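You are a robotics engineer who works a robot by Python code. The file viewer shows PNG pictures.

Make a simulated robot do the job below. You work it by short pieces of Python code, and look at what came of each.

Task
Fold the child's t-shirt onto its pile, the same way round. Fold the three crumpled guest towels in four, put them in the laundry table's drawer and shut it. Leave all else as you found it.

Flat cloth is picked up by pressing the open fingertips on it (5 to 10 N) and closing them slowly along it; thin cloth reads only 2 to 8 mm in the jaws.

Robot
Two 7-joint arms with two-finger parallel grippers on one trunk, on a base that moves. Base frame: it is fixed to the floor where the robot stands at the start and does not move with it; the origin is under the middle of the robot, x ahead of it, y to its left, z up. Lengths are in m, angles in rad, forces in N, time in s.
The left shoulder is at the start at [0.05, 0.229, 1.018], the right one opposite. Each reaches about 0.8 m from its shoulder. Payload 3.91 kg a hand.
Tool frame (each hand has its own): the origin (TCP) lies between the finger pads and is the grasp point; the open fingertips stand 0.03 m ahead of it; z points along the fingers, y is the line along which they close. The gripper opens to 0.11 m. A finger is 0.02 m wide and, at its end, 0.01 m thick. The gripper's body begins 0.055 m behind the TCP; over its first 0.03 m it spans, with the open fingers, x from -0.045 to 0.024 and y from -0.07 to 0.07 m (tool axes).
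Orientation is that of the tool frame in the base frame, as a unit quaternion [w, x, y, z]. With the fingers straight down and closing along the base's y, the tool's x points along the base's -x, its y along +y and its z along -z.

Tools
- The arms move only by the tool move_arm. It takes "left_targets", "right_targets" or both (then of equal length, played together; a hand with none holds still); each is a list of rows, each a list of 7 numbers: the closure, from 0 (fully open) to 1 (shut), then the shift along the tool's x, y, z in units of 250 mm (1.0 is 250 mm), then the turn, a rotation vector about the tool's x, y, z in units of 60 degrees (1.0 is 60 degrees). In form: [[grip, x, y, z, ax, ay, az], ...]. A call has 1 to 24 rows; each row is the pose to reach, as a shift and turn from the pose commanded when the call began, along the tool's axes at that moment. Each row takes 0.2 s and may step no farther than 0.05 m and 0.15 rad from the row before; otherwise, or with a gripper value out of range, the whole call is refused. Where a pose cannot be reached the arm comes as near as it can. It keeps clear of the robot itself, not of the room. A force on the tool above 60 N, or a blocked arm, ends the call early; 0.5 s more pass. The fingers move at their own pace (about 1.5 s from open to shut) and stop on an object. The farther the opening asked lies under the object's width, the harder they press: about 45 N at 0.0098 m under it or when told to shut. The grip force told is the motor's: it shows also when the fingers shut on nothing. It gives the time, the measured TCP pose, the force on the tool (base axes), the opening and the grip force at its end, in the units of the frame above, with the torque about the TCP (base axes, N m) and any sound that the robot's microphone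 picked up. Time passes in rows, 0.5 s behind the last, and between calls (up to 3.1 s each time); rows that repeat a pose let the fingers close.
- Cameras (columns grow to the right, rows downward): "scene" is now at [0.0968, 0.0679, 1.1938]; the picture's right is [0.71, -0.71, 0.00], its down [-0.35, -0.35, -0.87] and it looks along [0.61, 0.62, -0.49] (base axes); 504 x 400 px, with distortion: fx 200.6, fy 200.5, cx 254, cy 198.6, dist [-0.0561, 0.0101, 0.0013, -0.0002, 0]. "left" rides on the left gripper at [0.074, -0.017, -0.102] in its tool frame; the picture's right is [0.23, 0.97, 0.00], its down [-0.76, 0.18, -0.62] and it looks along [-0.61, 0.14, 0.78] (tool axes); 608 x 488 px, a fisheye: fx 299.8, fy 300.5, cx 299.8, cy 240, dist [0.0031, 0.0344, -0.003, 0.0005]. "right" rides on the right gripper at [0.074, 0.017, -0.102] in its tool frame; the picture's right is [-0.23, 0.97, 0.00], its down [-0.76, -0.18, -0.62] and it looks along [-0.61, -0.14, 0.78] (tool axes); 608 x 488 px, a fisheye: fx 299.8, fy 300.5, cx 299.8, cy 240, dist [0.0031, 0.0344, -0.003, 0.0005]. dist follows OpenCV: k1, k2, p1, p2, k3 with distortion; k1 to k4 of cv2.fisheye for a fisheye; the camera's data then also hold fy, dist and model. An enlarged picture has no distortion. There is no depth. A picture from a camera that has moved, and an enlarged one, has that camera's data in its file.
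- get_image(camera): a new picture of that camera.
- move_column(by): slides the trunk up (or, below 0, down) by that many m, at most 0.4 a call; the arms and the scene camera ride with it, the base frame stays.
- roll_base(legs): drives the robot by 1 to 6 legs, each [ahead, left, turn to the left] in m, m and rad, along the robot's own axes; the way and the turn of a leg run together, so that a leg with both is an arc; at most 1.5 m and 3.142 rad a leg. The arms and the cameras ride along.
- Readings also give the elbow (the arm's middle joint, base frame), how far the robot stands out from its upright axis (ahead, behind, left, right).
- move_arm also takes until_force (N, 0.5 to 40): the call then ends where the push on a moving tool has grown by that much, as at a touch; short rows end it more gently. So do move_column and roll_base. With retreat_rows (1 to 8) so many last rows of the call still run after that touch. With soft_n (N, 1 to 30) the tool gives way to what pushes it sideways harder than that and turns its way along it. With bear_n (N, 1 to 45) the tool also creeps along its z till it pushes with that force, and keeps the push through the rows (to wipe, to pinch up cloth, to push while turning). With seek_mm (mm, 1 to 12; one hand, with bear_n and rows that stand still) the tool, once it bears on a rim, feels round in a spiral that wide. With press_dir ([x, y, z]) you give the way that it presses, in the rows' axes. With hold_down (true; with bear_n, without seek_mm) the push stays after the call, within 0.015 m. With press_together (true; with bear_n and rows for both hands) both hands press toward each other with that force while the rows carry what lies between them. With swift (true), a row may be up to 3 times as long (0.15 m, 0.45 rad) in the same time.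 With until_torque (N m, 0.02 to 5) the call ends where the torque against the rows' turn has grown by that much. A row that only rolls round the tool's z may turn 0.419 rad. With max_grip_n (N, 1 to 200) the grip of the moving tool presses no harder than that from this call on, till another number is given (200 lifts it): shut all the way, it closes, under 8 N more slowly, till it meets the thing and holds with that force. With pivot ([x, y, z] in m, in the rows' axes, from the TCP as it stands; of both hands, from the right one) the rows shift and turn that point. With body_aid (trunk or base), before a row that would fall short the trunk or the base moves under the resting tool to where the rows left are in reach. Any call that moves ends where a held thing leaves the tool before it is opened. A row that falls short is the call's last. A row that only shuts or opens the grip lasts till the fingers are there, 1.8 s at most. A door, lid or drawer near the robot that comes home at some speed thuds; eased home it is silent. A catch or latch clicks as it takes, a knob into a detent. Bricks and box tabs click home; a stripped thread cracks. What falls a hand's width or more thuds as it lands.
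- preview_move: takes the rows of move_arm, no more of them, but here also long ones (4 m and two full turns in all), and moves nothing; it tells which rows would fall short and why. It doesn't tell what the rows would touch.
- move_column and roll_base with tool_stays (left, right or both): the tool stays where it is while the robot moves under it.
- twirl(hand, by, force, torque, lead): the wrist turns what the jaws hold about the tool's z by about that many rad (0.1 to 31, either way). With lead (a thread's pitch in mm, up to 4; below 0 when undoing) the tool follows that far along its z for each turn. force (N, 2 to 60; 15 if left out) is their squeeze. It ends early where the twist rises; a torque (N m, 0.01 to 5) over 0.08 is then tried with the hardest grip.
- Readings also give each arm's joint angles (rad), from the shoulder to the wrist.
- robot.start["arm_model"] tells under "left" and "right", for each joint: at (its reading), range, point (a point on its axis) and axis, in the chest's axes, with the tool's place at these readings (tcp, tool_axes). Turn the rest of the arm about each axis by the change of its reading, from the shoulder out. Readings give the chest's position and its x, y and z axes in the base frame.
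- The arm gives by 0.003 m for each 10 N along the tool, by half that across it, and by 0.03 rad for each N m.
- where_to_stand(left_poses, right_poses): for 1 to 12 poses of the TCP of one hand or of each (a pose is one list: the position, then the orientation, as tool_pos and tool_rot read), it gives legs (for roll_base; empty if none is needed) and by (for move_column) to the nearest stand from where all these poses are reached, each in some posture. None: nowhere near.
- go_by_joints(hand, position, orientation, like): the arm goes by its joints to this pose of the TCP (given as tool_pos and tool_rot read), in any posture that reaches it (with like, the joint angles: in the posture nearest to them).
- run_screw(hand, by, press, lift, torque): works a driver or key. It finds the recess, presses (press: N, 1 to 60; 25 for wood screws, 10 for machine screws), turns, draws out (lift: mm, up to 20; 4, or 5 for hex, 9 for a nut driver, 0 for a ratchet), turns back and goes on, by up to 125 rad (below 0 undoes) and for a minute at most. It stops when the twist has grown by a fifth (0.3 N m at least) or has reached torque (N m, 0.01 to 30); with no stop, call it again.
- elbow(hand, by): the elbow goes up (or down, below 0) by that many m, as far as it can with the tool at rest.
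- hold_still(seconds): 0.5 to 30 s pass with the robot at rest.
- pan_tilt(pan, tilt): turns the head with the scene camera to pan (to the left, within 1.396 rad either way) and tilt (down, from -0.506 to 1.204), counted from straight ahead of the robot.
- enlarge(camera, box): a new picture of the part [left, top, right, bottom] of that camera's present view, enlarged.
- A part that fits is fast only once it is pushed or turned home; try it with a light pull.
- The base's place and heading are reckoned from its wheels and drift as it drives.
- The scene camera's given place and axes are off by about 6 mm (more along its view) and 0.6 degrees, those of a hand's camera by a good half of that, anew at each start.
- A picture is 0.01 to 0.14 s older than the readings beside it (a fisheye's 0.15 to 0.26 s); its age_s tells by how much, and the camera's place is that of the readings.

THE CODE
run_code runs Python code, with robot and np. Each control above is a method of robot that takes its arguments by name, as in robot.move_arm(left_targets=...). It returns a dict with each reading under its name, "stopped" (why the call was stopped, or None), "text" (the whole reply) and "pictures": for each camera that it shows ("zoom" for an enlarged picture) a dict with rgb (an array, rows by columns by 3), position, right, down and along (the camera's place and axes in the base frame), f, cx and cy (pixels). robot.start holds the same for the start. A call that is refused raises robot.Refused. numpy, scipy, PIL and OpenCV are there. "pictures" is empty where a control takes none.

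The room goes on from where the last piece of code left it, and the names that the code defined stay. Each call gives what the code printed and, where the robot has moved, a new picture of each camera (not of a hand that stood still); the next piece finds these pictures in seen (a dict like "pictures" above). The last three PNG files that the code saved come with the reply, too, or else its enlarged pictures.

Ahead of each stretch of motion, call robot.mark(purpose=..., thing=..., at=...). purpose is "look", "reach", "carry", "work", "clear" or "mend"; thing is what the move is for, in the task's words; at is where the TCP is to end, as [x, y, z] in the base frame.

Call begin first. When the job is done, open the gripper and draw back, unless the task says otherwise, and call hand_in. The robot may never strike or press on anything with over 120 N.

Request:
begin()

```text
The code runs in /workdir/runs/start0.
t: 0.0
left_tool_pos: [0.4038, 0.4354, 0.9216]
left_tool_rot: [0.002, 0.003, 1.0, 0.001]
left_wrist_force: [0.0, 0.0, 0.0]
left_torque: [0.0, 0.0, 0.0]
left_gripper_width: 0.1099
left_finger_force: 0.1
left_joint angles: [-0.333, 2.007, 0.312, 1.761, 1.963, -1.443, 0.302]
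left_elbow: [0.1128, 0.5071, 1.141]
right_tool_pos: [0.3529, 0.03, 0.9386]
right_tool_rot: [0.003, -0.001, 1.0, 0.002]
right_wrist_force: [0.0, 0.0, 0.0]
right_torque: [0.0, 0.0, 0.0]
right_gripper_width: 0.1099
right_finger_force: 0.1
right_joint angles: [1.782, 0.19, -1.429, 1.792, -1.333, 1.696, -1.511]
right_elbow: [0.3511, -0.268, 1.0849]
trunk travel left (down, up): [-0.238, 0.265]
robot x, y, heading: [0.0002, -0.0037, 0.005]
stands out: [0.45, 0.3, 0.58, 0.32]
chest position: [0.0, -0.0001, 1.0183]
chest axes: [[1.0, 0.0, 0.0], [0.0, 1.0, 0.0], [0.0, 0.0, 1.0]]
head pan, tilt: [0.787, 0.517]
at 0 s; pictures: scene, right, left
```

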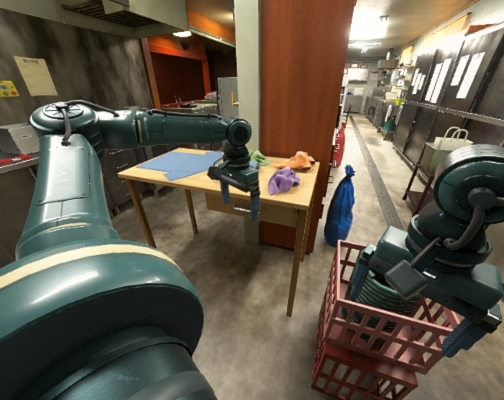

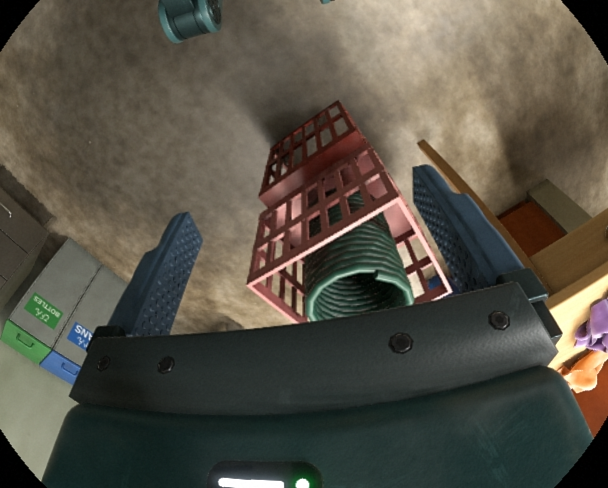

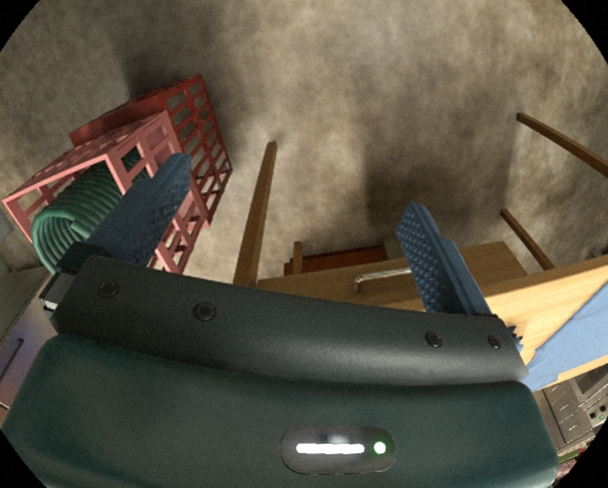

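```python
print(robot.start.keys())
for k,v in robot.start.items():
    if k not in('pictures','text'): print(k,v)
for c,p in robot.start['pictures'].items():
    print(c,{k:v for k,v in p.items() if k!='rgb'})
z=robot.enlarge(camera='scene',box=[105,110,345,300])
print(z['text'])
print({k:v for k,v in z['pictures']['zoom'].items() if k!='rgb'}, z['pictures']['zoom']['rgb'].shape)
z2=robot.enlarge(camera='scene',box=[115,130,235,225])
z3=robot.enlarge(camera='scene',box=[215,130,335,225])
```

```text
dict_keys(['stopped', 'text', 't', 'left_tool_pos', 'left_tool_rot', 'left_wrist_force', 'left_torque', 'left_gripper_width', 'left_finger_force', 'left_joint angles', 'left_elbow', 'right_tool_pos', 'right_tool_rot', 'right_wrist_force', 'right_torque', 'right_gripper_width', 'right_finger_force', 'right_joint angles', 'right_elbow', 'trunk travel left (down, up)', 'robot x, y, heading', 'stands out', 'chest position', 'chest axes', 'head pan, tilt', 'pictures', 'arm_model'])
stopped None
t 0.0
left_tool_pos [0.4038, 0.4354, 0.9216]
left_tool_rot [0.002, 0.003, 1.0, 0.001]
left_wrist_force [0.0, 0.0, 0.0]
left_torque [0.0, 0.0, 0.0]
left_gripper_width 0.1099
left_finger_force 0.1
left_joint angles [-0.333, 2.007, 0.312, 1.761, 1.963, -1.443, 0.302]
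left_elbow [0.1128, 0.5071, 1.141]
right_tool_pos [0.3529, 0.03, 0.9386]
right_tool_rot [0.003, -0.001, 1.0, 0.002]
right_wrist_force [0.0, 0.0, 0.0]
right_torque [0.0, 0.0, 0.0]
right_gripper_width 0.1099
right_finger_force 0.1
right_joint angles [1.782, 0.19, -1.429, 1.792, -1.333, 1.696, -1.511]
right_elbow [0.3511, -0.268, 1.0849]
trunk travel left (down, up) [-0.238, 0.265]
robot x, y, heading [0.0002, -0.0037, 0.005]
stands out [0.45, 0.3, 0.58, 0.32]
chest position [0.0, -0.0001, 1.0183]
chest axes [[1.0, 0.0, 0.0], [0.0, 1.0, 0.0], [0.0, 0.0, 1.0]]
head pan, tilt [0.787, 0.517]
arm_model {'left': {'at': [-0.33318, 2.00713, 0.31172, 1.76174, 1.96367, -1.44391, 0.30177], 'range': [[-1.15192, 2.96706], [-0.40143, 2.56563], [-2.56563, 2.56563], [0.03491, 2.51327], [-2.86234, 2.86234], [-2.00713, 2.00713], [-3.00197, 3.00197]], 'point': [[0.05, 0.1646, 0.0], [0.05, 0.229, 0.0], [0.0629, 0.3133, 0.0371], [0.1126, 0.5074, 0.1228], [0.2099, 0.4959, 0.1186], [0.403, 0.4349, 0.0934], [0.4032, 0.435, 0.0384]], 'axis': [[0.0, -1.0, 0.0], [0.945, 0.0, -0.327], [-0.1382, -0.9063, -0.3993], [0.0076, 0.4022, -0.9155], [-0.9461, 0.2993, 0.1236], [-0.302, -0.9533, -0.0031], [-0.0039, -0.0021, 1.0]], 'slides': [False, False, False, False, False, False, False], 'tcp': [0.4037, 0.4353, -0.0966], 'tool_axes': [[-1.0, 0.005, -0.0038], [0.005, 1.0, 0.0021], [0.0039, 0.0021, -1.0]]}, 'right': {'at': [1.78216, 0.19094, -1.42942, 1.79298, -1.33361, 1.69576, -1.5118], 'range': [[-1.15192, 2.96706], [-0.40143, 2.56563], [-2.56563, 2.56563], [0.03491, 2.51327], [-2.86234, 2.86234], [-2.00713, 2.00713], [-3.00197, 3.00197]], 'point': [[0.05, -0.1646, 0.0], [0.05, -0.229, 0.0], [0.1393, -0.2467, 0.0191], [0.3507, -0.2684, 0.0674], [0.3642, -0.1728, 0.0844], [0.3518, 0.0292, 0.1104], [0.3521, 0.0293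, 0.0554]], 'axis': [[0.0, -1.0, 0.0], [0.2097, 0.0, -0.9778], [0.96, -0.1898, 0.2059], [-0.2338, -0.1383, 0.9624], [-0.0611, 0.99, 0.1274], [-0.9981, -0.0607, -0.0069], [0.0068, 0.0031, -1.0]], 'slides': [False, False, False, False, False, False, False], 'tcp': [0.353, 0.0298, -0.0796], 'tool_axes': [[-1.0, -0.0017, -0.0068], [-0.0017, 1.0, 0.0031], [0.0068, 0.0031, -1.0]]}}
scene {'position': array([0.0968, 0.0679, 1.1938]), 'right': array([ 0.709 , -0.7053,  0.    ]), 'down': array([-0.348 , -0.3498, -0.8698]), 'along': array([ 0.6134,  0.6166, -0.4935]), 'f': 200.6, 'cx': 254.0, 'cy': 198.6, 'fy': 200.5, 'dist': array([-0.0561,  0.0101,  0.0013, -0.0002,  0.    ]), 'model': 'radial', 'age_s': 0.108}
right {'position': array([0.2796, 0.0464, 1.0399]), 'right': array([0.2253, 0.9743, 0.0046]), 'down': array([ 0.7582, -0.1784,  0.6272]), 'along': array([ 0.6119, -0.1378, -0.7789]), 'f': 299.8, 'cx': 299.8, 'cy': 240.0, 'fy': 300.5, 'dist': array([ 0.0031,  0.0344, -0.003 ,  0.0005]), 'model': 'fisheye', 'age_s': 0.231}
left {'position': array([0.3292, 0.4179, 1.0225]), 'right': array([-0.2227,  0.9749,  0.0013]), 'down': array([0.7604, 0.1729, 0.626 ]), 'along': array([ 0.61  ,  0.1405, -0.7798]), 'f': 299.8, 'cx': 299.8, 'cy': 240.0, 'fy': 300.5, 'dist': array([ 0.0031,  0.0344, -0.003 ,  0.0005]), 'model': 'fisheye', 'age_s': 0.232}
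2.00 times; it has an f, cx and cy of its own
{'position': array([0.0968, 0.0679, 1.1938]), 'right': array([ 0.709 , -0.7053,  0.    ]), 'down': array([-0.348 , -0.3498, -0.8698]), 'along': array([ 0.6134,  0.6166, -0.4935]), 'f': 400.9, 'cx': 313.8, 'cy': 184.8, 'age_s': 0.108} (396, 504, 3)
at 0 s; pictures: 002_zoom.png, 003_zoom.png, 004_zoom.png
```

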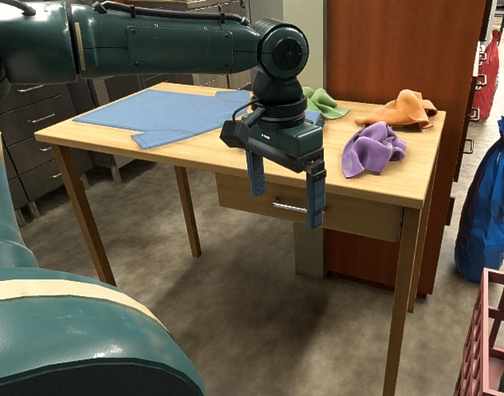

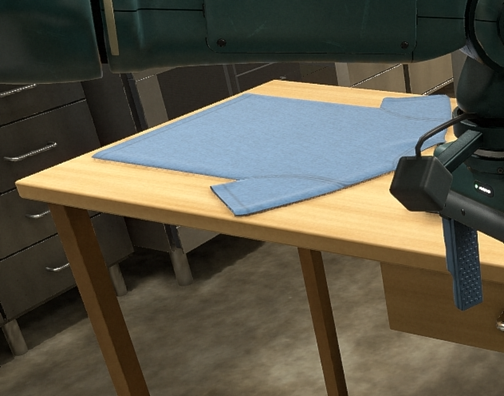

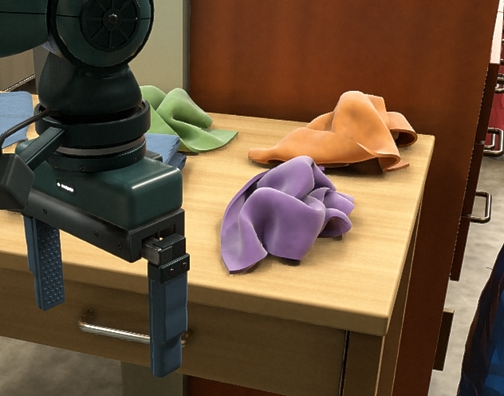

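```python
import cv2, numpy as np
from PIL import Image, ImageDraw
from scipy.spatial.transform import Rotation as Rot
np.set_printoptions(precision=4,suppress=True)
def Rc(p): return np.array([p['right'],p['down'],p['along']],float).T
def Kc(p): return np.array([[p['f'],0,p['cx']],[0,p.get('fy',p['f']),p['cy']],[0,0,1]],float)
def ray(p,uv):
    uv=np.array(uv,float).reshape(-1,1,2)
    m=p.get('model')
    if m=='fisheye': n=cv2.fisheye.undistortPoints(uv,Kc(p),np.array(p['dist'],float))
    elif m=='radial': n=cv2.undistortPointsIter(uv,Kc(p),np.array(p['dist'],float),None,None,(3,100,1e-9))
    else: n=(uv-[p['cx'],p['cy']])/p['f']
    n=n.reshape(-1,2); d=np.c_[n,np.ones(len(n))]@Rc(p).T
    return d/np.linalg.norm(d,axis=1,keepdims=True)
def onz(p,uv,z):
    d=ray(p,uv); o=np.array(p['position'],float)
    return o+d*((z-o[2])/d[:,2])[:,None]
def proj(p,P):
    P=np.array(P,float).reshape(-1,3); c=(P-p['position'])@Rc(p)
    m=p.get('model')
    if m=='fisheye':
        r=np.hypot(c[:,0],c[:,1]); th=np.arctan2(r,c[:,2]); k=p['dist']
        td=th*(1+k[0]*th**2+k[1]*th**4+k[2]*th**6+k[3]*th**8)
        s=td/np.maximum(r,1e-9)
        return np.c_[p['f']*c[:,0]*s+p['cx'],p['fy']*c[:,1]*s+p['cy']]
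    x=c[:,0]/c[:,2]; y=c[:,1]/c[:,2]
    if m=='radial':
        k1,k2,p1,p2,k3=p['dist']; r2=x*x+y*y; g=1+k1*r2+k2*r2**2+k3*r2**3
        x,y=x*g+2*p1*x*y+p2*(r2+2*x*x), y*g+p1*(r2+2*y*y)+2*p2*x*y
    return np.c_[p['f']*x+p['cx'],p.get('fy',p['f'])*y+p['cy']]
def tri(obs):
    A=np.zeros((3,3));b=np.zeros(3);L=[]
    for p,uv in obs:
        d=ray(p,uv)[0];o=np.array(p['position']);M=np.eye(3)-np.outer(d,d);A+=M;b+=M@o;L.append((M,o))
    X=np.linalg.solve(A,b)
    return X,[float(np.linalg.norm(M@(X-o))) for M,o in L]
S0=robot.start['pictures']['scene'];L0=robot.start['pictures']['left'];R0=robot.start['pictures']['right']
Z=z['pictures']['zoom'];Z2=z2['pictures']['zoom'];Z3=z3['pictures']['zoom']
print('foot FR',onz(S0,[289,316],0),onz(L0,[273,142],0),onz(R0,[422,142],0))
print('foot FL',onz(S0,[154,247],0),onz(L0,[518,117],0))
print('foot BL',onz(S0,[196,233],0),onz(L0,[502,212],0))
for h in(0.7,0.75,0.8):
    print(h,onz(Z,[[423,200],[35,134],[164,83],[446,112]],h))
print('crate',onz(S0,[[310,389],[400,400]],0),onz(L0,[[201,75],[232,168],[70,135]],0),onz(R0,[[338,100],[270,148]],0))
print(tri([(S0,[338,241]),(L0,[185,265])]))
print(tri([(S0,[333,299]),(L0,[166,111]),(R0,[398,197])]))
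print(tri([(L0,[3,201]),(R0,[248,284])]))
```

```text
foot FR [[0.7244 0.4012 0.    ]] [[0.7137 0.409  0.    ]] [[0.7379 0.4223 0.    ]]
foot FL [[0.3825 1.5687 0.    ]] [[0.3302 1.3057 0.    ]]
foot BL [[0.741  1.4805 0.    ]] [[0.7515 1.4978 0.    ]]
0.7 [[0.8409 0.4536 0.7   ]
 [0.3086 1.5513 0.7   ]
 [0.888  1.8229 0.7   ]
 [1.4365 0.7265 0.7   ]]
0.75 [[0.7655 0.4145 0.75  ]
 [0.2872 1.4011 0.75  ]
 [0.8079 1.6452 0.75  ]
 [1.3009 0.6598 0.75  ]]
0.8 [[0.6902 0.3755 0.8   ]
 [0.2657 1.2509 0.8   ]
 [0.7278 1.4675 0.8   ]
 [1.1652 0.5931 0.8   ]]
crate [[ 0.5144  0.1227  0.    ]
 [ 0.7604 -0.1896  0.    ]] [[ 0.5144  0.1229  0.    ]
 [ 0.8464  0.2746  0.    ]
 [ 0.7975 -0.4506  0.    ]] [[ 0.5272  0.1286  0.    ]
 [ 0.65   -0.1466  0.    ]]
(array([0.7913, 0.2753, 0.6092]), [0.017800194939789734, 0.017800194939789852])
(array([0.5455, 0.1835, 0.5655]), [0.030909653165411045, 0.07587882777050238, 0.045060584658444605])
(array([ 0.6773, -0.1498,  0.6334]), [0.005824821999832394, 0.005824821999832343])
at 0 s; pictures: none, as the robot has not moved
```

```python
print('wheel',onz(R0,[[190,40],[325,2]],0.0))
robot.mark(purpose='look',thing='laundry table and the way to it',at=[0.404,0.435,1.12])
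r=robot.move_column(by=0.2)
r=robot.pan_tilt(pan=1.3,tilt=0.75)
print(r['text'])
```

```text
wheel [[ 0.1921 -0.2994  0.    ]
 [ 0.1921  0.152   0.    ]]
t: 4.5
left_tool_pos: [0.4036, 0.435, 1.1216]
left_tool_rot: [0.002, 0.003, 1.0, 0.001]
left_wrist_force: [0.2, 0.0, -0.4]
left_torque: [0.0, 0.03, 0.0]
left_gripper_width: 0.1099
left_finger_force: 0.1
left_joint angles: [-0.33, 2.011, 0.309, 1.761, 1.967, -1.443, 0.3]
left_elbow: [0.1128, 0.5071, 1.341]
right_tool_pos: [0.3532, 0.0296, 1.1382]
right_tool_rot: [0.003, -0.001, 1.0, 0.002]
right_wrist_force: [0.5, 0.1, 0.4]
right_torque: [0.0, 0.06, -0.01]
right_gripper_width: 0.1099
right_finger_force: 0.1
right_joint angles: [1.784, 0.192, -1.429, 1.792, -1.332, 1.696, -1.513]
right_elbow: [0.351, -0.269, 1.2849]
trunk travel left (down, up): [-0.438, 0.065]
robot x, y, heading: [0.0002, -0.0037, 0.005]
stands out: [0.45, 0.3, 0.58, 0.32]
chest position: [0.0001, -0.0001, 1.2173]
chest axes: [[1.0, 0.0, 0.0], [0.0, 1.0, 0.0], [0.0, 0.0, 1.0]]
head pan, tilt: [1.299, 0.749]
at 5 s; pictures: scene, right, left
```

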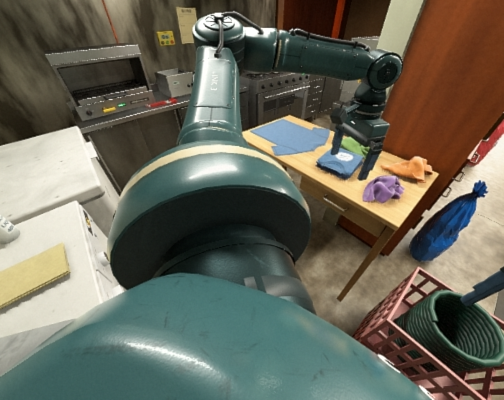

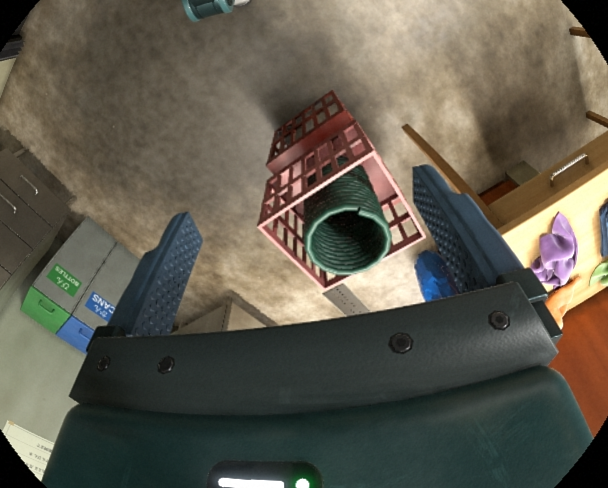

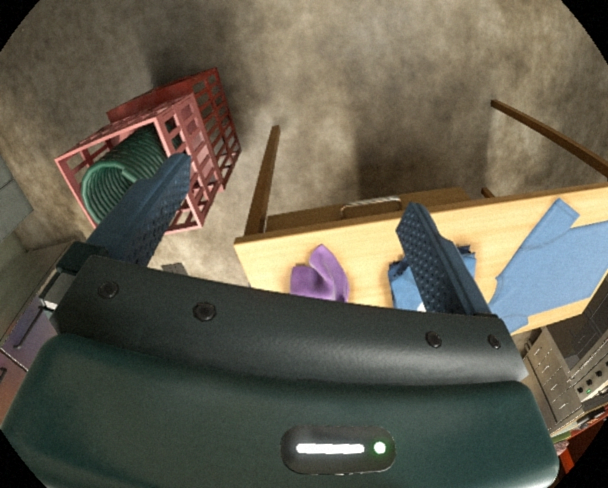

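```python
S1=seen['scene'];L1=seen['left'];R1=seen['right']
print({k:v for k,v in S1.items() if k!='rgb'})
for h in(0.7,0.8,0.9,1.0):
    print(h,onz(S1,[[76,201],[103,298],[77,126],[103,190]],h))
print('FR',tri([(S0,[308.5,206]),(S1,[398,228]),(L1,[234,243])]))
print('BR',tri([(S0,[319,162.5]),(S1,[438,174])]))
print('purple tip',tri([(S0,[270,194]),(S1,[364,201]),(L1,[322,244]),(R1,[560,212])]))
a=robot.enlarge(camera='scene',box=[235,100,445,260])['pictures']['zoom']
b=robot.enlarge(camera='scene',box=[0,100,200,300])['pictures']['zoom']
c=robot.enlarge(camera='scene',box=[305,125,385,190])['pictures']['zoom']
```

```text
{'position': array([0.0527, 0.084 , 1.3717]), 'right': array([ 0.9633, -0.2684,  0.    ]), 'down': array([-0.1827, -0.6558, -0.7325]), 'along': array([ 0.1966,  0.7056, -0.6808]), 'f': 200.6, 'cx': 254.0, 'cy': 198.6, 'fy': 200.5, 'dist': array([-0.0561,  0.0101,  0.0013, -0.0002,  0.    ]), 'model': 'radial', 'age_s': 0.128}
0.7 [[-0.6256  1.0064  0.7   ]
 [-0.3615  0.451   0.7   ]
 [-0.9929  2.0978  0.7   ]
 [-0.5099  1.0622  0.7   ]]
0.8 [[-0.5246  0.8691  0.8   ]
 [-0.2999  0.3964  0.8   ]
 [-0.8373  1.798   0.8   ]
 [-0.4261  0.9165  0.8   ]]
0.9 [[-0.4236  0.7317  0.9   ]
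 [-0.2382  0.3417  0.9   ]
 [-0.6816  1.4982  0.9   ]
 [-0.3424  0.7709  0.9   ]]
1.0 [[-0.3226  0.5944  1.    ]
 [-0.1765  0.2871  1.    ]
 [-0.5259  1.1984  1.    ]
 [-0.2586  0.6253  1.    ]]
FR (array([0.6918, 0.3776, 0.8001]), [0.0014897287704176542, 0.0026863438917346656, 0.0016964519975996644])
BR (array([1.1987, 0.6154, 0.7862]), [0.0017697990368848984, 0.0017697990368849353])
purple tip (array([0.6542, 0.5341, 0.8113]), [0.005757144711640169, 0.004896973874464615, 0.0026475339924632822, 0.013156265235020897])
at 5 s; pictures: 008_zoom.png, 009_zoom.png, 010_zoom.png
```

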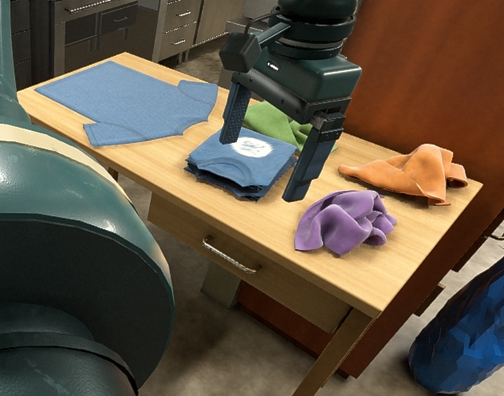

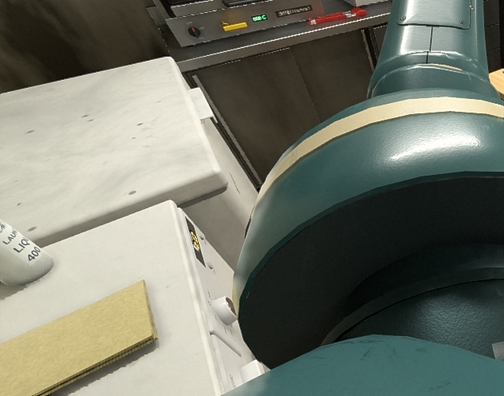

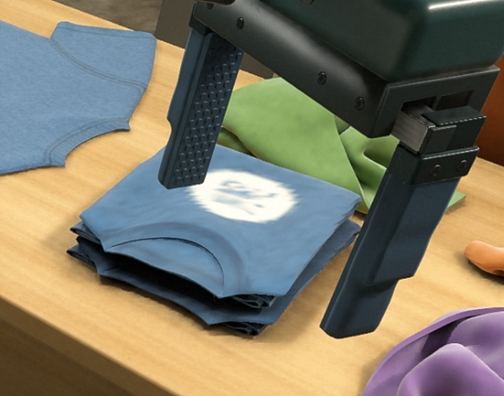

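```python
d=robot.enlarge(camera='scene',box=[0,240,200,399])['pictures']['zoom']
e=robot.enlarge(camera='right',box=[150,0,350,120])['pictures']['zoom']
f=robot.enlarge(camera='scene',box=[320,240,503,399])['pictures']['zoom']
print(onz(R1,[[188,20],[230,14],[247,2]],0.08))
print(onz(S1,[[0,368],[60,330]],0.85))
print(tri([(R0,[398,197]),(R1,[377,150])]),tri([(L0,[166,111]),(L1,[192,94])]),tri([(R0,[248,284]),(R1,[259,226])]))
print(tri([(S1,[404,301]),(L1,[192,94])]))
```

```text
[[ 0.1074 -0.323   0.08  ]
 [ 0.1398 -0.1689  0.08  ]
 [ 0.1159 -0.0991  0.08  ]]
[[-0.446   0.2685  0.85  ]
 [-0.3512  0.3145  0.85  ]]
(array([0.5577, 0.1585, 0.6172]), [0.004565038238128665, 0.004565038238128748]) (array([0.5505, 0.1404, 0.3378]), [0.0005727372139525512, 0.0005727372139525857]) (array([ 0.6922, -0.1542,  0.6273]), [0.0013754463627890874, 0.0013754463627890744])
(array([0.4938, 0.2139, 0.7442]), [0.0651311662748177, 0.06513116627481784])
at 5 s; pictures: 011_zoom.png, 012_zoom.png, 013_zoom.png
```

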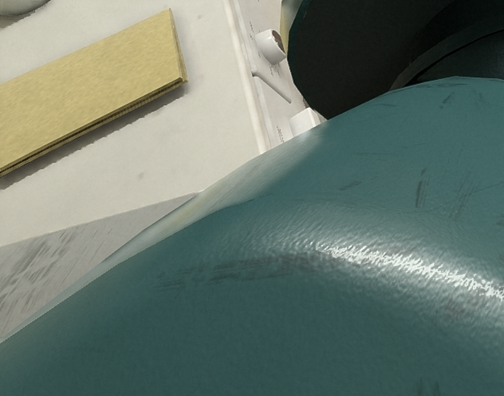

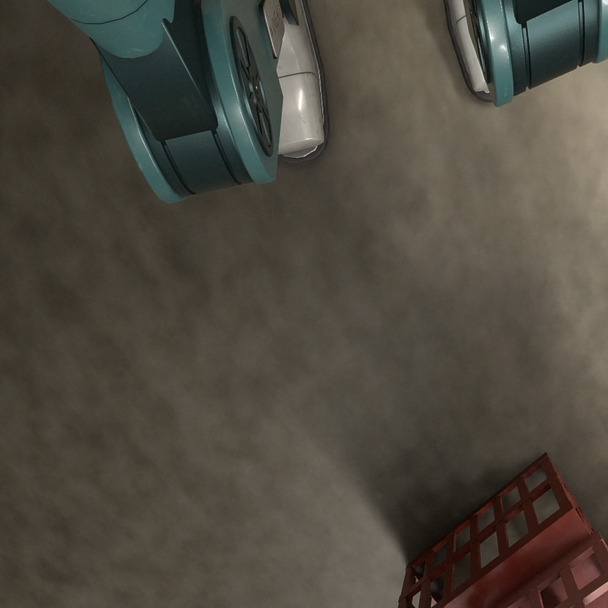

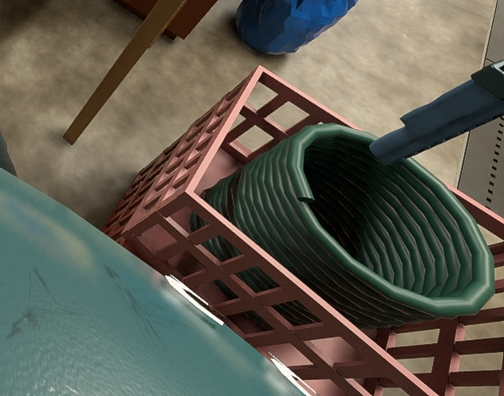

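```python
O=np.array([0.692,0.378]);th=0.451
V=np.array([np.cos(th),np.sin(th)]);U=np.array([-np.sin(th),np.cos(th)])
def uv(P): 
    P=np.array(P).reshape(-1,np.array(P).shape[-1])[:,:2]-O; return np.c_[P@U,P@V]
for h in (0.7,0.8,0.85,0.9):
    P=np.r_[onz(d,[[0,246],[200,192],[262,150],[228,5]],h),onz(b,[[172,202]],h)]
    print(h,P[:,:2].tolist(),uv(P).round(3).tolist())
print('knee',tri([(R0,[170,42]),(R1,[191,21])]),tri([(R0,[218,30]),(R1,[231,12])]))
print('foot',onz(e,[[305,162],[490,103]],0))
print(uv([[0,0],[0.5577,0.1585],[0.514,0.123],[0.692,-0.154]]))
print(uv(onz(a,[[376,316],[482,182],[126,53],[18,93]],0.8)))
print(uv(onz(Z,[[423,200],[35,134],[164,83],[446,112]],0.8)))
```

```text
0.7 [[-0.6367362222807853, 0.40308419622311636], [-0.42778225671811076, 0.4037596014030428], [-0.3655290098840088, 0.4387987774603439], [-0.4923095506980478, 0.7195622572385277], [-0.620462469480448, 0.9992193017743102]] [[0.602, -1.185], [0.511, -0.997], [0.516, -0.925], [0.824, -0.917], [1.131, -0.91]]
0.8 [[-0.5340957246954369, 0.35558022179656934], [-0.356249986847914, 0.35615507536417973], [-0.3032647535368287, 0.3859777595266914], [-0.41117071629309787, 0.6249422993349206], [-0.5202447428941077, 0.8629651255387422]] [[0.514, -1.113], [0.437, -0.953], [0.441, -0.892], [0.703, -0.885], [0.965, -0.88]]
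0.85 [[-0.4827754759027627, 0.3318282345832958], [-0.3204838519128158, 0.3323528123447482], [-0.27213262536323857, 0.35956725055986516], [-0.370601299090623, 0.5776323203831173], [-0.4701358796009376, 0.7948380374209583]] [[0.47, -1.077], [0.4, -0.931], [0.404, -0.876], [0.643, -0.869], [0.882, -0.864]]
0.9 [[-0.43145522711008844, 0.30807624737002226], [-0.2847177169777174, 0.3085505493253167], [-0.24100049718964853, 0.3331567415930389], [-0.330031881888148, 0.5303223414313137], [-0.4200270163077673, 0.7267109493031741]] [[0.427, -1.042], [0.363, -0.909], [0.366, -0.859], [0.583, -0.853], [0.799, -0.849]]
knee (array([ 0.2121, -0.1397,  0.6034]), [0.024559630930075006, 0.024559630930074974]) (array([ 0.248 , -0.01  ,  0.8567]), [0.020522674534284885, 0.020522674534284902])
foot [[ 0.1158 -0.1285  0.    ]
 [ 0.118   0.1216  0.    ]]
[[-0.0386 -0.7876]
 [-0.139  -0.2165]
 [-0.1519 -0.2713]
 [-0.4788 -0.2319]]
[[ 0.004  -0.0145]
 [-0.0034  0.543 ]
 [ 0.9992  0.5334]
 [ 1.0007  0.068 ]]
[[-0.0015 -0.0027]
 [ 0.9714 -0.0032]
 [ 0.965   0.5071]
 [-0.0126  0.5197]]
at 5 s; pictures: none, as the robot has not moved
```

```python
def W(u,v,z=None):
    p=O+u*U+v*V
    return p if z is None else np.array([p[0],p[1],z])
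def leg(frm,to):
    d=np.array(to[:2])-np.array(frm[:2]); h=frm[2]; a=to[2]-h
    db=np.array([[np.cos(h),np.sin(h)],[-np.sin(h),np.cos(h)]])@d
    if abs(a)>1e-4:
        M=np.array([[np.sin(a),-(1-np.cos(a))],[1-np.cos(a),np.sin(a)]])/a
        db=np.linalg.solve(M,db)
    return [float(db[0]),float(db[1]),float(a)]
p0=r['robot x, y, heading'];p1=[*W(0.25,-0.46),th];p2=[*W(0.68,-0.33),th]
legs=[leg(p0,p1),leg(p1,p2)];print(legs)
robot.mark(purpose='reach',thing="child's t-shirt",at=W(1.11,0.07,1.12).tolist())
r=robot.roll_base(legs=legs)
print(r['text'])
r=robot.pan_tilt(pan=0,tilt=0.85)
print(r['text'])
```

```text
[[0.2584097361735369, 0.360512635424824, 0.446], [0.12999999999999992, 0.42999999999999994, 0.0]]
t: 12.0
left_tool_pos: [0.2837, 1.422, 1.1211]
left_tool_rot: [0.002, -0.216, 0.976, 0.001]
left_wrist_force: [0.2, -0.2, -0.4]
left_torque: [0.04, 0.04, 0.0]
left_gripper_width: 0.1099
left_finger_force: 0.0
left_joint angles: [-0.33, 2.011, 0.309, 1.761, 1.967, -1.443, 0.3]
left_elbow: [-0.0099, 1.3621, 1.3411]
right_tool_pos: [0.4108, 1.0338, 1.1384]
right_tool_rot: [0.003, -0.22, 0.976, 0.002]
right_wrist_force: [-0.2, -0.1, 0.2]
right_torque: [0.02, -0.02, 0.0]
right_gripper_width: 0.1099
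right_finger_force: 0.1
right_joint angles: [1.784, 0.19, -1.429, 1.792, -1.332, 1.696, -1.511]
right_elbow: [0.5359, 0.7631, 1.2849]
trunk travel left (down, up): [-0.437, 0.066]
robot x, y, heading: [0.105, 0.8557, 0.439]
stands out: [0.45, 0.3, 0.58, 0.32]
chest position: [0.1043, 0.8561, 1.2173]
chest axes: [[0.9043, 0.4269, 0.0], [-0.4269, 0.9043, -0.0006], [-0.0002, 0.0006, 1.0]]
head pan, tilt: [1.299, 0.749]
t: 13.9
left_tool_pos: [0.2841, 1.4212, 1.1217]
left_tool_rot: [0.002, -0.216, 0.976, 0.001]
left_wrist_force: [0.1, 0.1, -0.6]
left_torque: [-0.02, 0.02, 0.0]
left_gripper_width: 0.1099
left_finger_force: 0.1
left_joint angles: [-0.33, 2.011, 0.309, 1.761, 1.967, -1.443, 0.3]
left_elbow: [-0.0099, 1.3621, 1.3411]
right_tool_pos: [0.4111, 1.0331, 1.1387]
right_tool_rot: [0.003, -0.22, 0.976, 0.002]
right_wrist_force: [-0.2, -0.1, 0.6]
right_torque: [0.01, -0.03, -0.01]
right_gripper_width: 0.1099
right_finger_force: 0.1
right_joint angles: [1.784, 0.19, -1.429, 1.792, -1.332, 1.696, -1.511]
right_elbow: [0.536, 0.7621, 1.285]
trunk travel left (down, up): [-0.437, 0.066]
robot x, y, heading: [0.1051, 0.8555, 0.439]
stands out: [0.45, 0.3, 0.58, 0.32]
chest position: [0.1047, 0.8555, 1.2173]
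chest axes: [[0.9043, 0.4269, 0.0], [-0.4269, 0.9043, 0.0], [0.0, 0.0, 1.0]]
head pan, tilt: [0.002, 0.852]
at 14 s; pictures: scene, right, left
```

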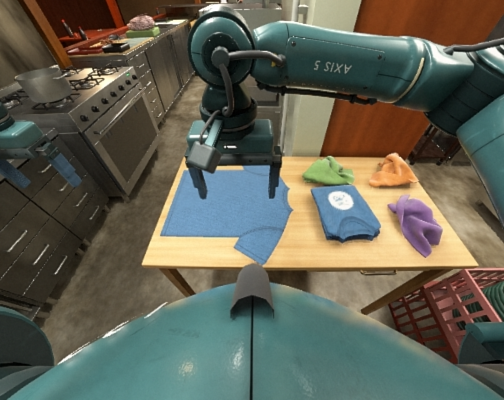

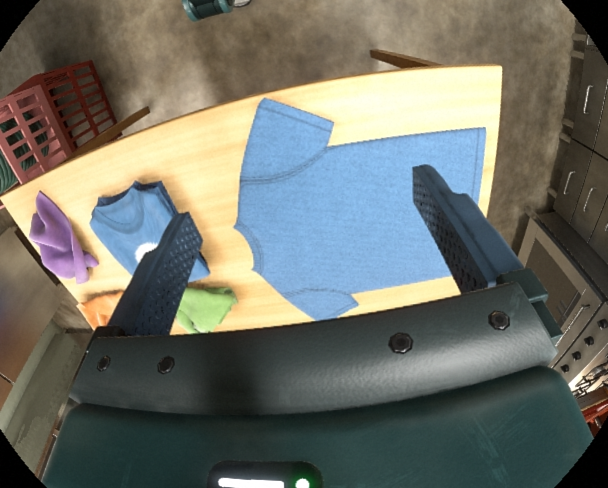

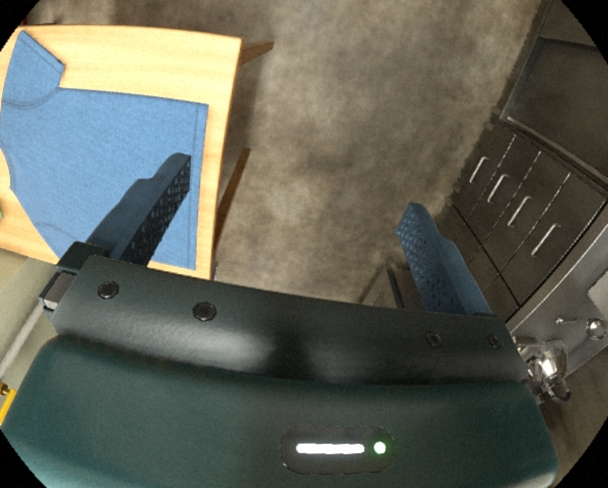

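```python
S2=seen['scene'];L2=seen['left'];R2=seen['right']
print({k:v for k,v in S2.items() if k!='rgb'})
print('FL',tri([(S2,[142,265]),(L2,[241,39]),(R2,[502,66])]))
print('hem near',tri([(S2,[160.5,236]),(L2,[209,104]),(R2,[486,127])]))
print('hem far',tri([(S2,[184,170]),(L2,[196,270])]))
print('sleeve',tri([(S2,[263,265]),(L2,[22,30]),(R2,[264,97])]))
print('sleeve2',tri([(S2,[234,248]),(L2,[65,65]),(R2,[334,122])]))
def zoom(cam,box): return robot.enlarge(camera=cam,box=[int(x) for x in box])['pictures']['zoom']
zA=zoom('scene',[135,150,305,285]);zB=zoom('scene',[295,170,395,250]);zC=zoom('right',[70,160,220,300])
```

```text
{'position': array([0.2051, 0.903 , 1.363 ]), 'right': array([ 0.4282, -0.9037,  0.    ]), 'down': array([-0.6796, -0.322 , -0.6592]), 'along': array([ 0.5957,  0.2822, -0.752 ]), 'f': 200.6, 'cx': 254.0, 'cy': 198.6, 'fy': 200.5, 'dist': array([-0.0561,  0.0101,  0.0013, -0.0002,  0.    ]), 'model': 'radial', 'age_s': 0.129}
FL (array([0.2765, 1.3155, 0.7973]), [0.010362766637720176, 0.003254658170425908, 0.011653420406897994])
hem near (array([0.3775, 1.3296, 0.8028]), [0.00994609493834895, 0.0034616252348155883, 0.012107102762056676])
hem far (array([0.6771, 1.4622, 0.7998]), [0.005306084779000154, 0.0053060847789999565])
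sleeve (array([0.4298, 0.9826, 0.8039]), [0.002466547928379306, 0.004769509677971659, 0.006628671909737734])
sleeve2 (array([0.4445, 1.0877, 0.8026]), [0.005642145286722082, 0.004352518773355743, 0.009547209410375767])
at 14 s; pictures: 017_zoom.png, 018_zoom.png, 019_zoom.png
```

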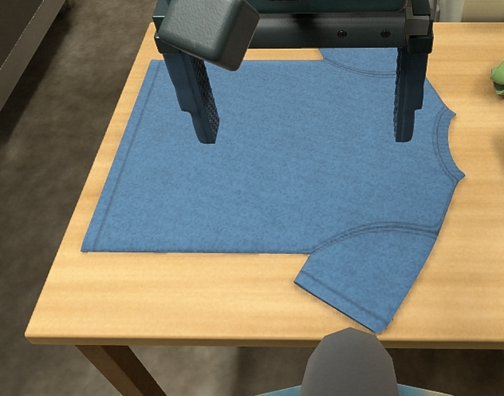

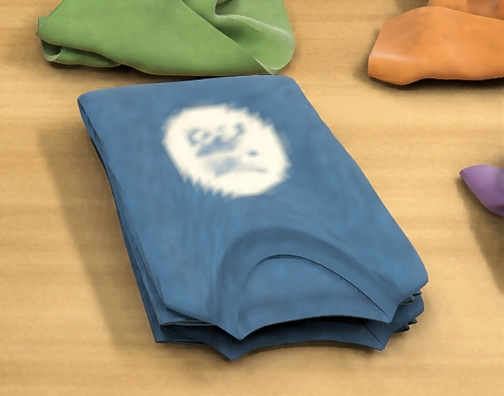

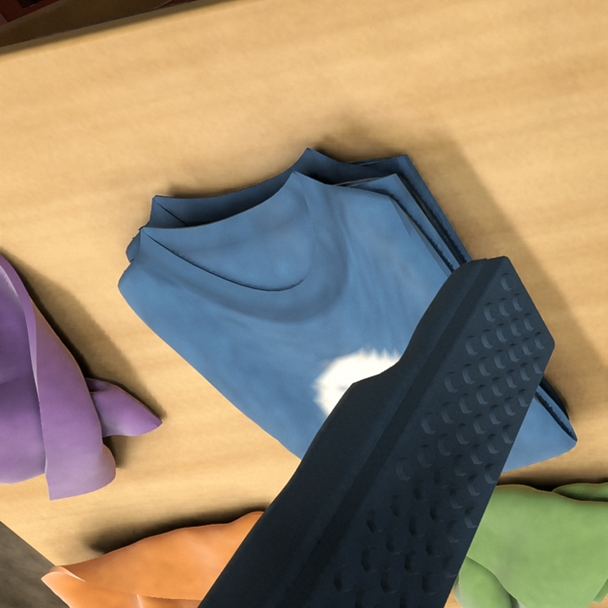

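```python
H=0.80
def ortho(p,u0,u1,v0,v1,z=None,res=0.001,grid=0.05,img=None):
    z=H if z is None else z
    us=np.arange(u1,u0,-res);vs=np.arange(v1,v0,-res)
    uu,vv=np.meshgrid(us,vs)
    P=np.c_[O[0]+uu.ravel()*U[0]+vv.ravel()*V[0],O[1]+uu.ravel()*U[1]+vv.ravel()*V[1],np.full(uu.size,z)]
    q=proj(p,P).astype(np.float32)
    q[((P-p['position'])@np.array(p['along']))<=0]=-1
    im=cv2.remap(np.ascontiguousarray(p['rgb']),q[:,0].reshape(uu.shape),q[:,1].reshape(uu.shape),cv2.INTER_CUBIC)
    if grid: im=addgrid(im,u0,u1,v0,v1,res,grid)
    return im
def addgrid(im,u0,u1,v0,v1,res,grid=0.05):
    ov=im.copy()
    for u in np.arange(np.ceil(u0/grid)*grid,u1,grid):
        x=int(round((u1-u)/res));cv2.line(ov,(x,0),(x,im.shape[0]),(255,255,255),1)
    for v in np.arange(np.ceil(v0/grid)*grid,v1,grid):
        y=int(round((v1-v)/res));cv2.line(ov,(0,y),(im.shape[1],y),(255,255,255),1)
    im=cv2.addWeighted(im,0.75,ov,0.25,0)
    for u in np.arange(np.ceil(u0/grid)*grid,u1,grid):
        x=int(round((u1-u)/res));cv2.putText(im,'%.2f'%u,(x-14,12),0,0.38,(255,0,0),1,cv2.LINE_AA)
    for v in np.arange(np.ceil(v0/grid)*grid,v1,grid):
        y=int(round((v1-v)/res));cv2.putText(im,'%.2f'%v,(1,y+4),0,0.38,(255,0,0),1,cv2.LINE_AA)
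    return im
def mosaic(cam,p,u0,u1,v0,v1,z=None,res=0.001,grid=0.05,n=(2,2)):
    # p: a present picture of that camera; enlarges tiles and rectifies them
    z=H if z is None else z
    Hh,Ww=p['rgb'].shape[:2]
    out=None
    us=np.linspace(u0,u1,n[0]+1);vs=np.linspace(v0,v1,n[1]+1)
    uu,vv=np.meshgrid(np.arange(u1,u0,-res),np.arange(v1,v0,-res))
    out=ortho(p,u0,u1,v0,v1,z,res,0)
    for i in range(n[0]):
        for j in range(n[1]):
            q=proj(p,[W(a_,b_,z) for a_ in np.linspace(us[i],us[i+1],3) for b_ in np.linspace(vs[j],vs[j+1],3)])
            lo=np.maximum(q.min(0)-4,0);hi=np.minimum(q.max(0)+4,[Ww-1,Hh-1])
            if (hi-lo).min()<10: continue
            try: zz=zoom(cam,[*lo,*hi])
            except Exception as ex: print(ex);continue
            im=ortho(zz,u0,u1,v0,v1,z,res,0)
            m=(uu>=us[i])&(uu<=us[i+1])&(vv>=vs[j])&(vv<=vs[j+1])&(im.sum(2)>0)
            out[m]=im[m]
    return addgrid(out,u0,u1,v0,v1,res,grid) if grid else out
def save(im,name): Image.fromarray(im).save(name)
print(uv(onz(S2,[[142,265],[477.5,266],[407,157.5],[184.5,157]],H)))
save(mosaic('scene',S2,-0.08,1.1,-0.05,0.62,n=(4,2)),'o1.png')
save(ortho(R2,-0.08,1.1,-0.05,0.62),'o2.png')
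save(ortho(L2,-0.08,1.1,-0.05,0.62),'o3.png')
```

```text
[[ 1.0123  0.0274]
 [ 0.005   0.0081]
 [-0.0486  0.5388]
 [ 0.9991  0.5426]]
at 14 s; pictures: o1.png, o2.png, o3.png
```

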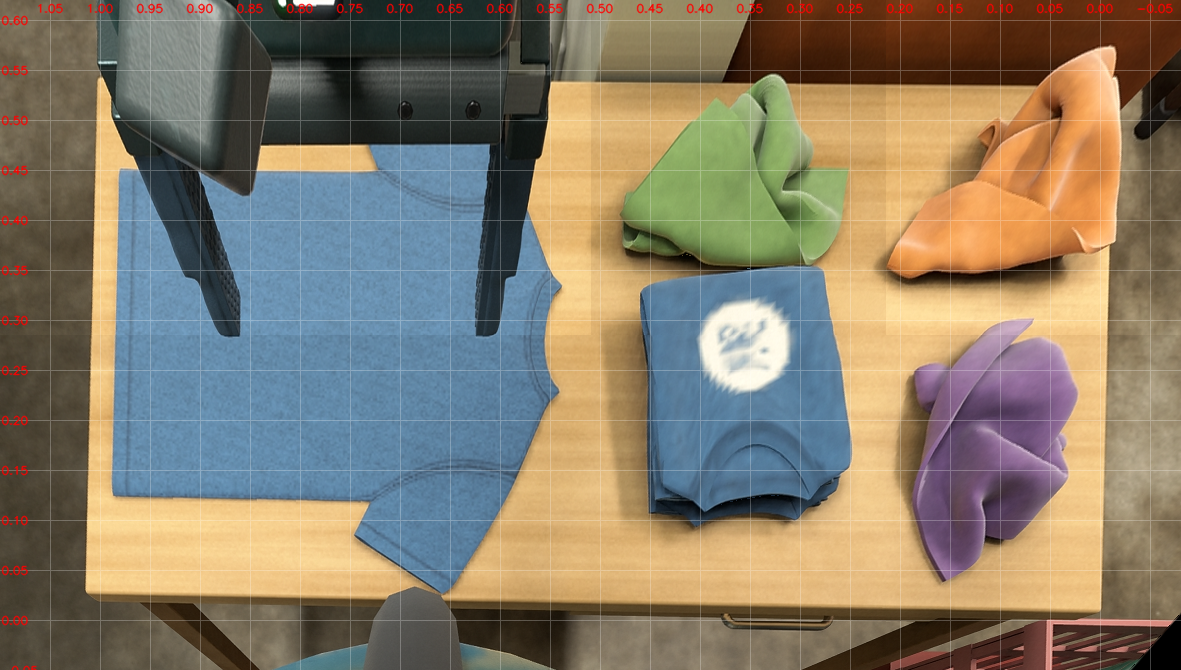

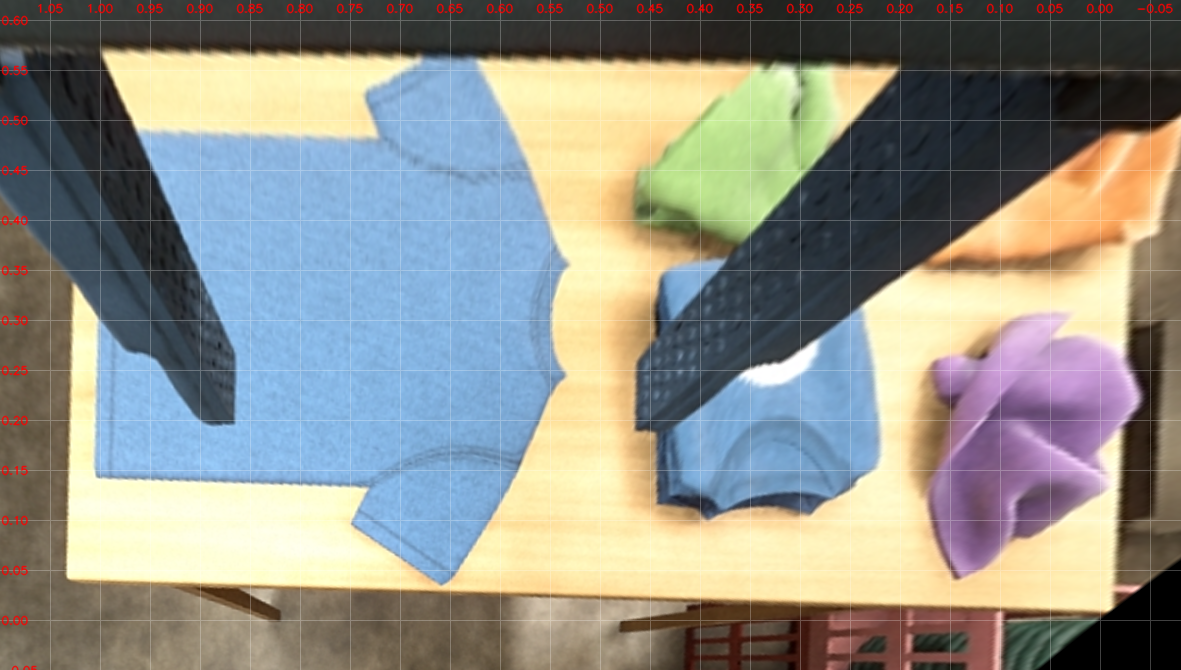

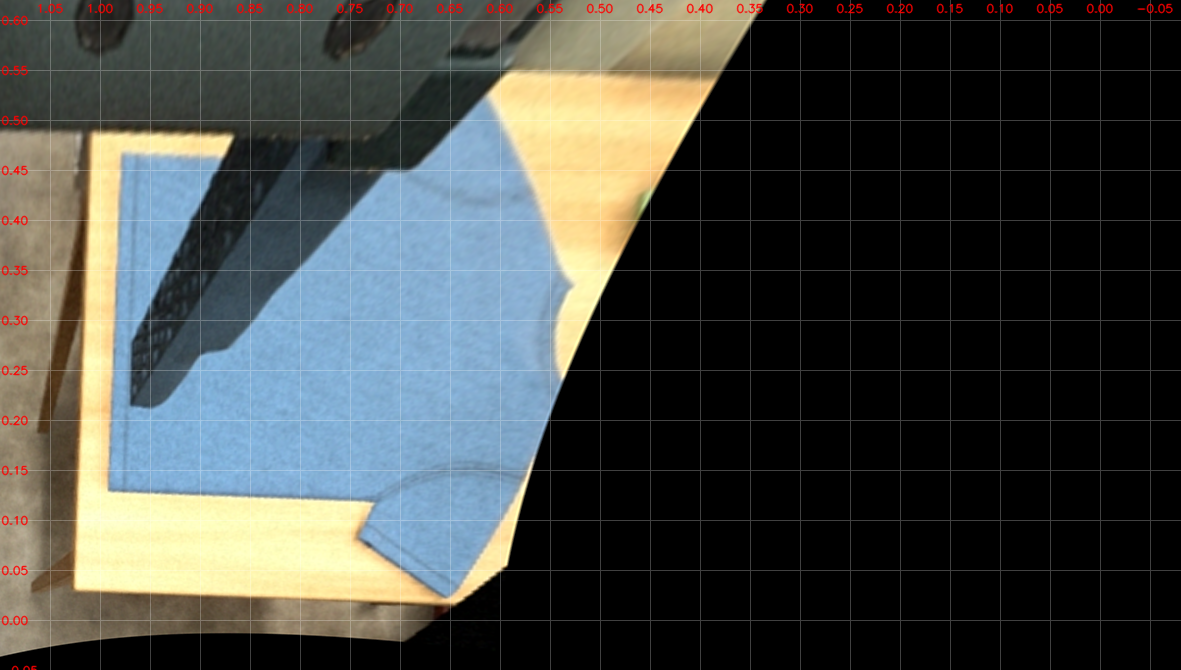

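```python
def Rq(q): return Rot.from_quat([q[1],q[2],q[3],q[0]]).as_matrix()
def qR(R): q=Rot.from_matrix(R).as_quat(); return [float(q[3]),float(q[0]),float(q[1]),float(q[2])]
def tips(r,h):
    w=r[h+'_gripper_width']/2
    L=np.array([[sx*0.01,sy*(w+t),0.03] for sy in(-1,1) for sx in(-1,1) for t in(0,0.01)])
    return np.array(r[h+'_tool_pos'])+L@Rq(r[h+'_tool_rot']).T
def over(p,P,s=1):
    im=cv2.resize(np.ascontiguousarray(p['rgb']),None,fx=s,fy=s,interpolation=cv2.INTER_CUBIC)
    for i,q in enumerate(proj(p,P)):
        if np.abs(q).max()<5000:
            c_=(int(round((q[0]+.5)*s-.5)),int(round((q[1]+.5)*s-.5)));cv2.circle(im,c_,2,(255,0,0),-1);cv2.putText(im,str(i),(c_[0]+3,c_[1]-3),0,0.4,(255,255,0),1)
    return im
r2=r
def hcat(ims):
    h=max(i.shape[0] for i in ims)
    return np.hstack([np.pad(i,((0,h-i.shape[0]),(0,0),(0,0))) for i in ims])
def vcat(ims):
    h=max(i.shape[1] for i in ims)
    return np.vstack([np.pad(i,((0,0),(0,h-i.shape[1]),(0,0))) for i in ims])
t1=zoom('right',[150,190,230,270]);t2=zoom('right',[390,145,470,225]);t3=zoom('left',[135,135,215,215]);t4=zoom('left',[380,185,460,265])
save(vcat([hcat([over(t1,tips(r,'right')),over(t2,tips(r,'right'))]),hcat([over(t3,tips(r,'left')),over(t4,tips(r,'left'))])]),'t1.png')
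t5=zoom('scene',[180,135,300,215]);t6=zoom('scene',[0,130,95,205])
save(hcat([over(t5,tips(r,'right'),1.5),over(t6,tips(r,'left'),1.5)]),'t2.png')
```

```text
at 14 s; pictures: t1.png, t2.png
```

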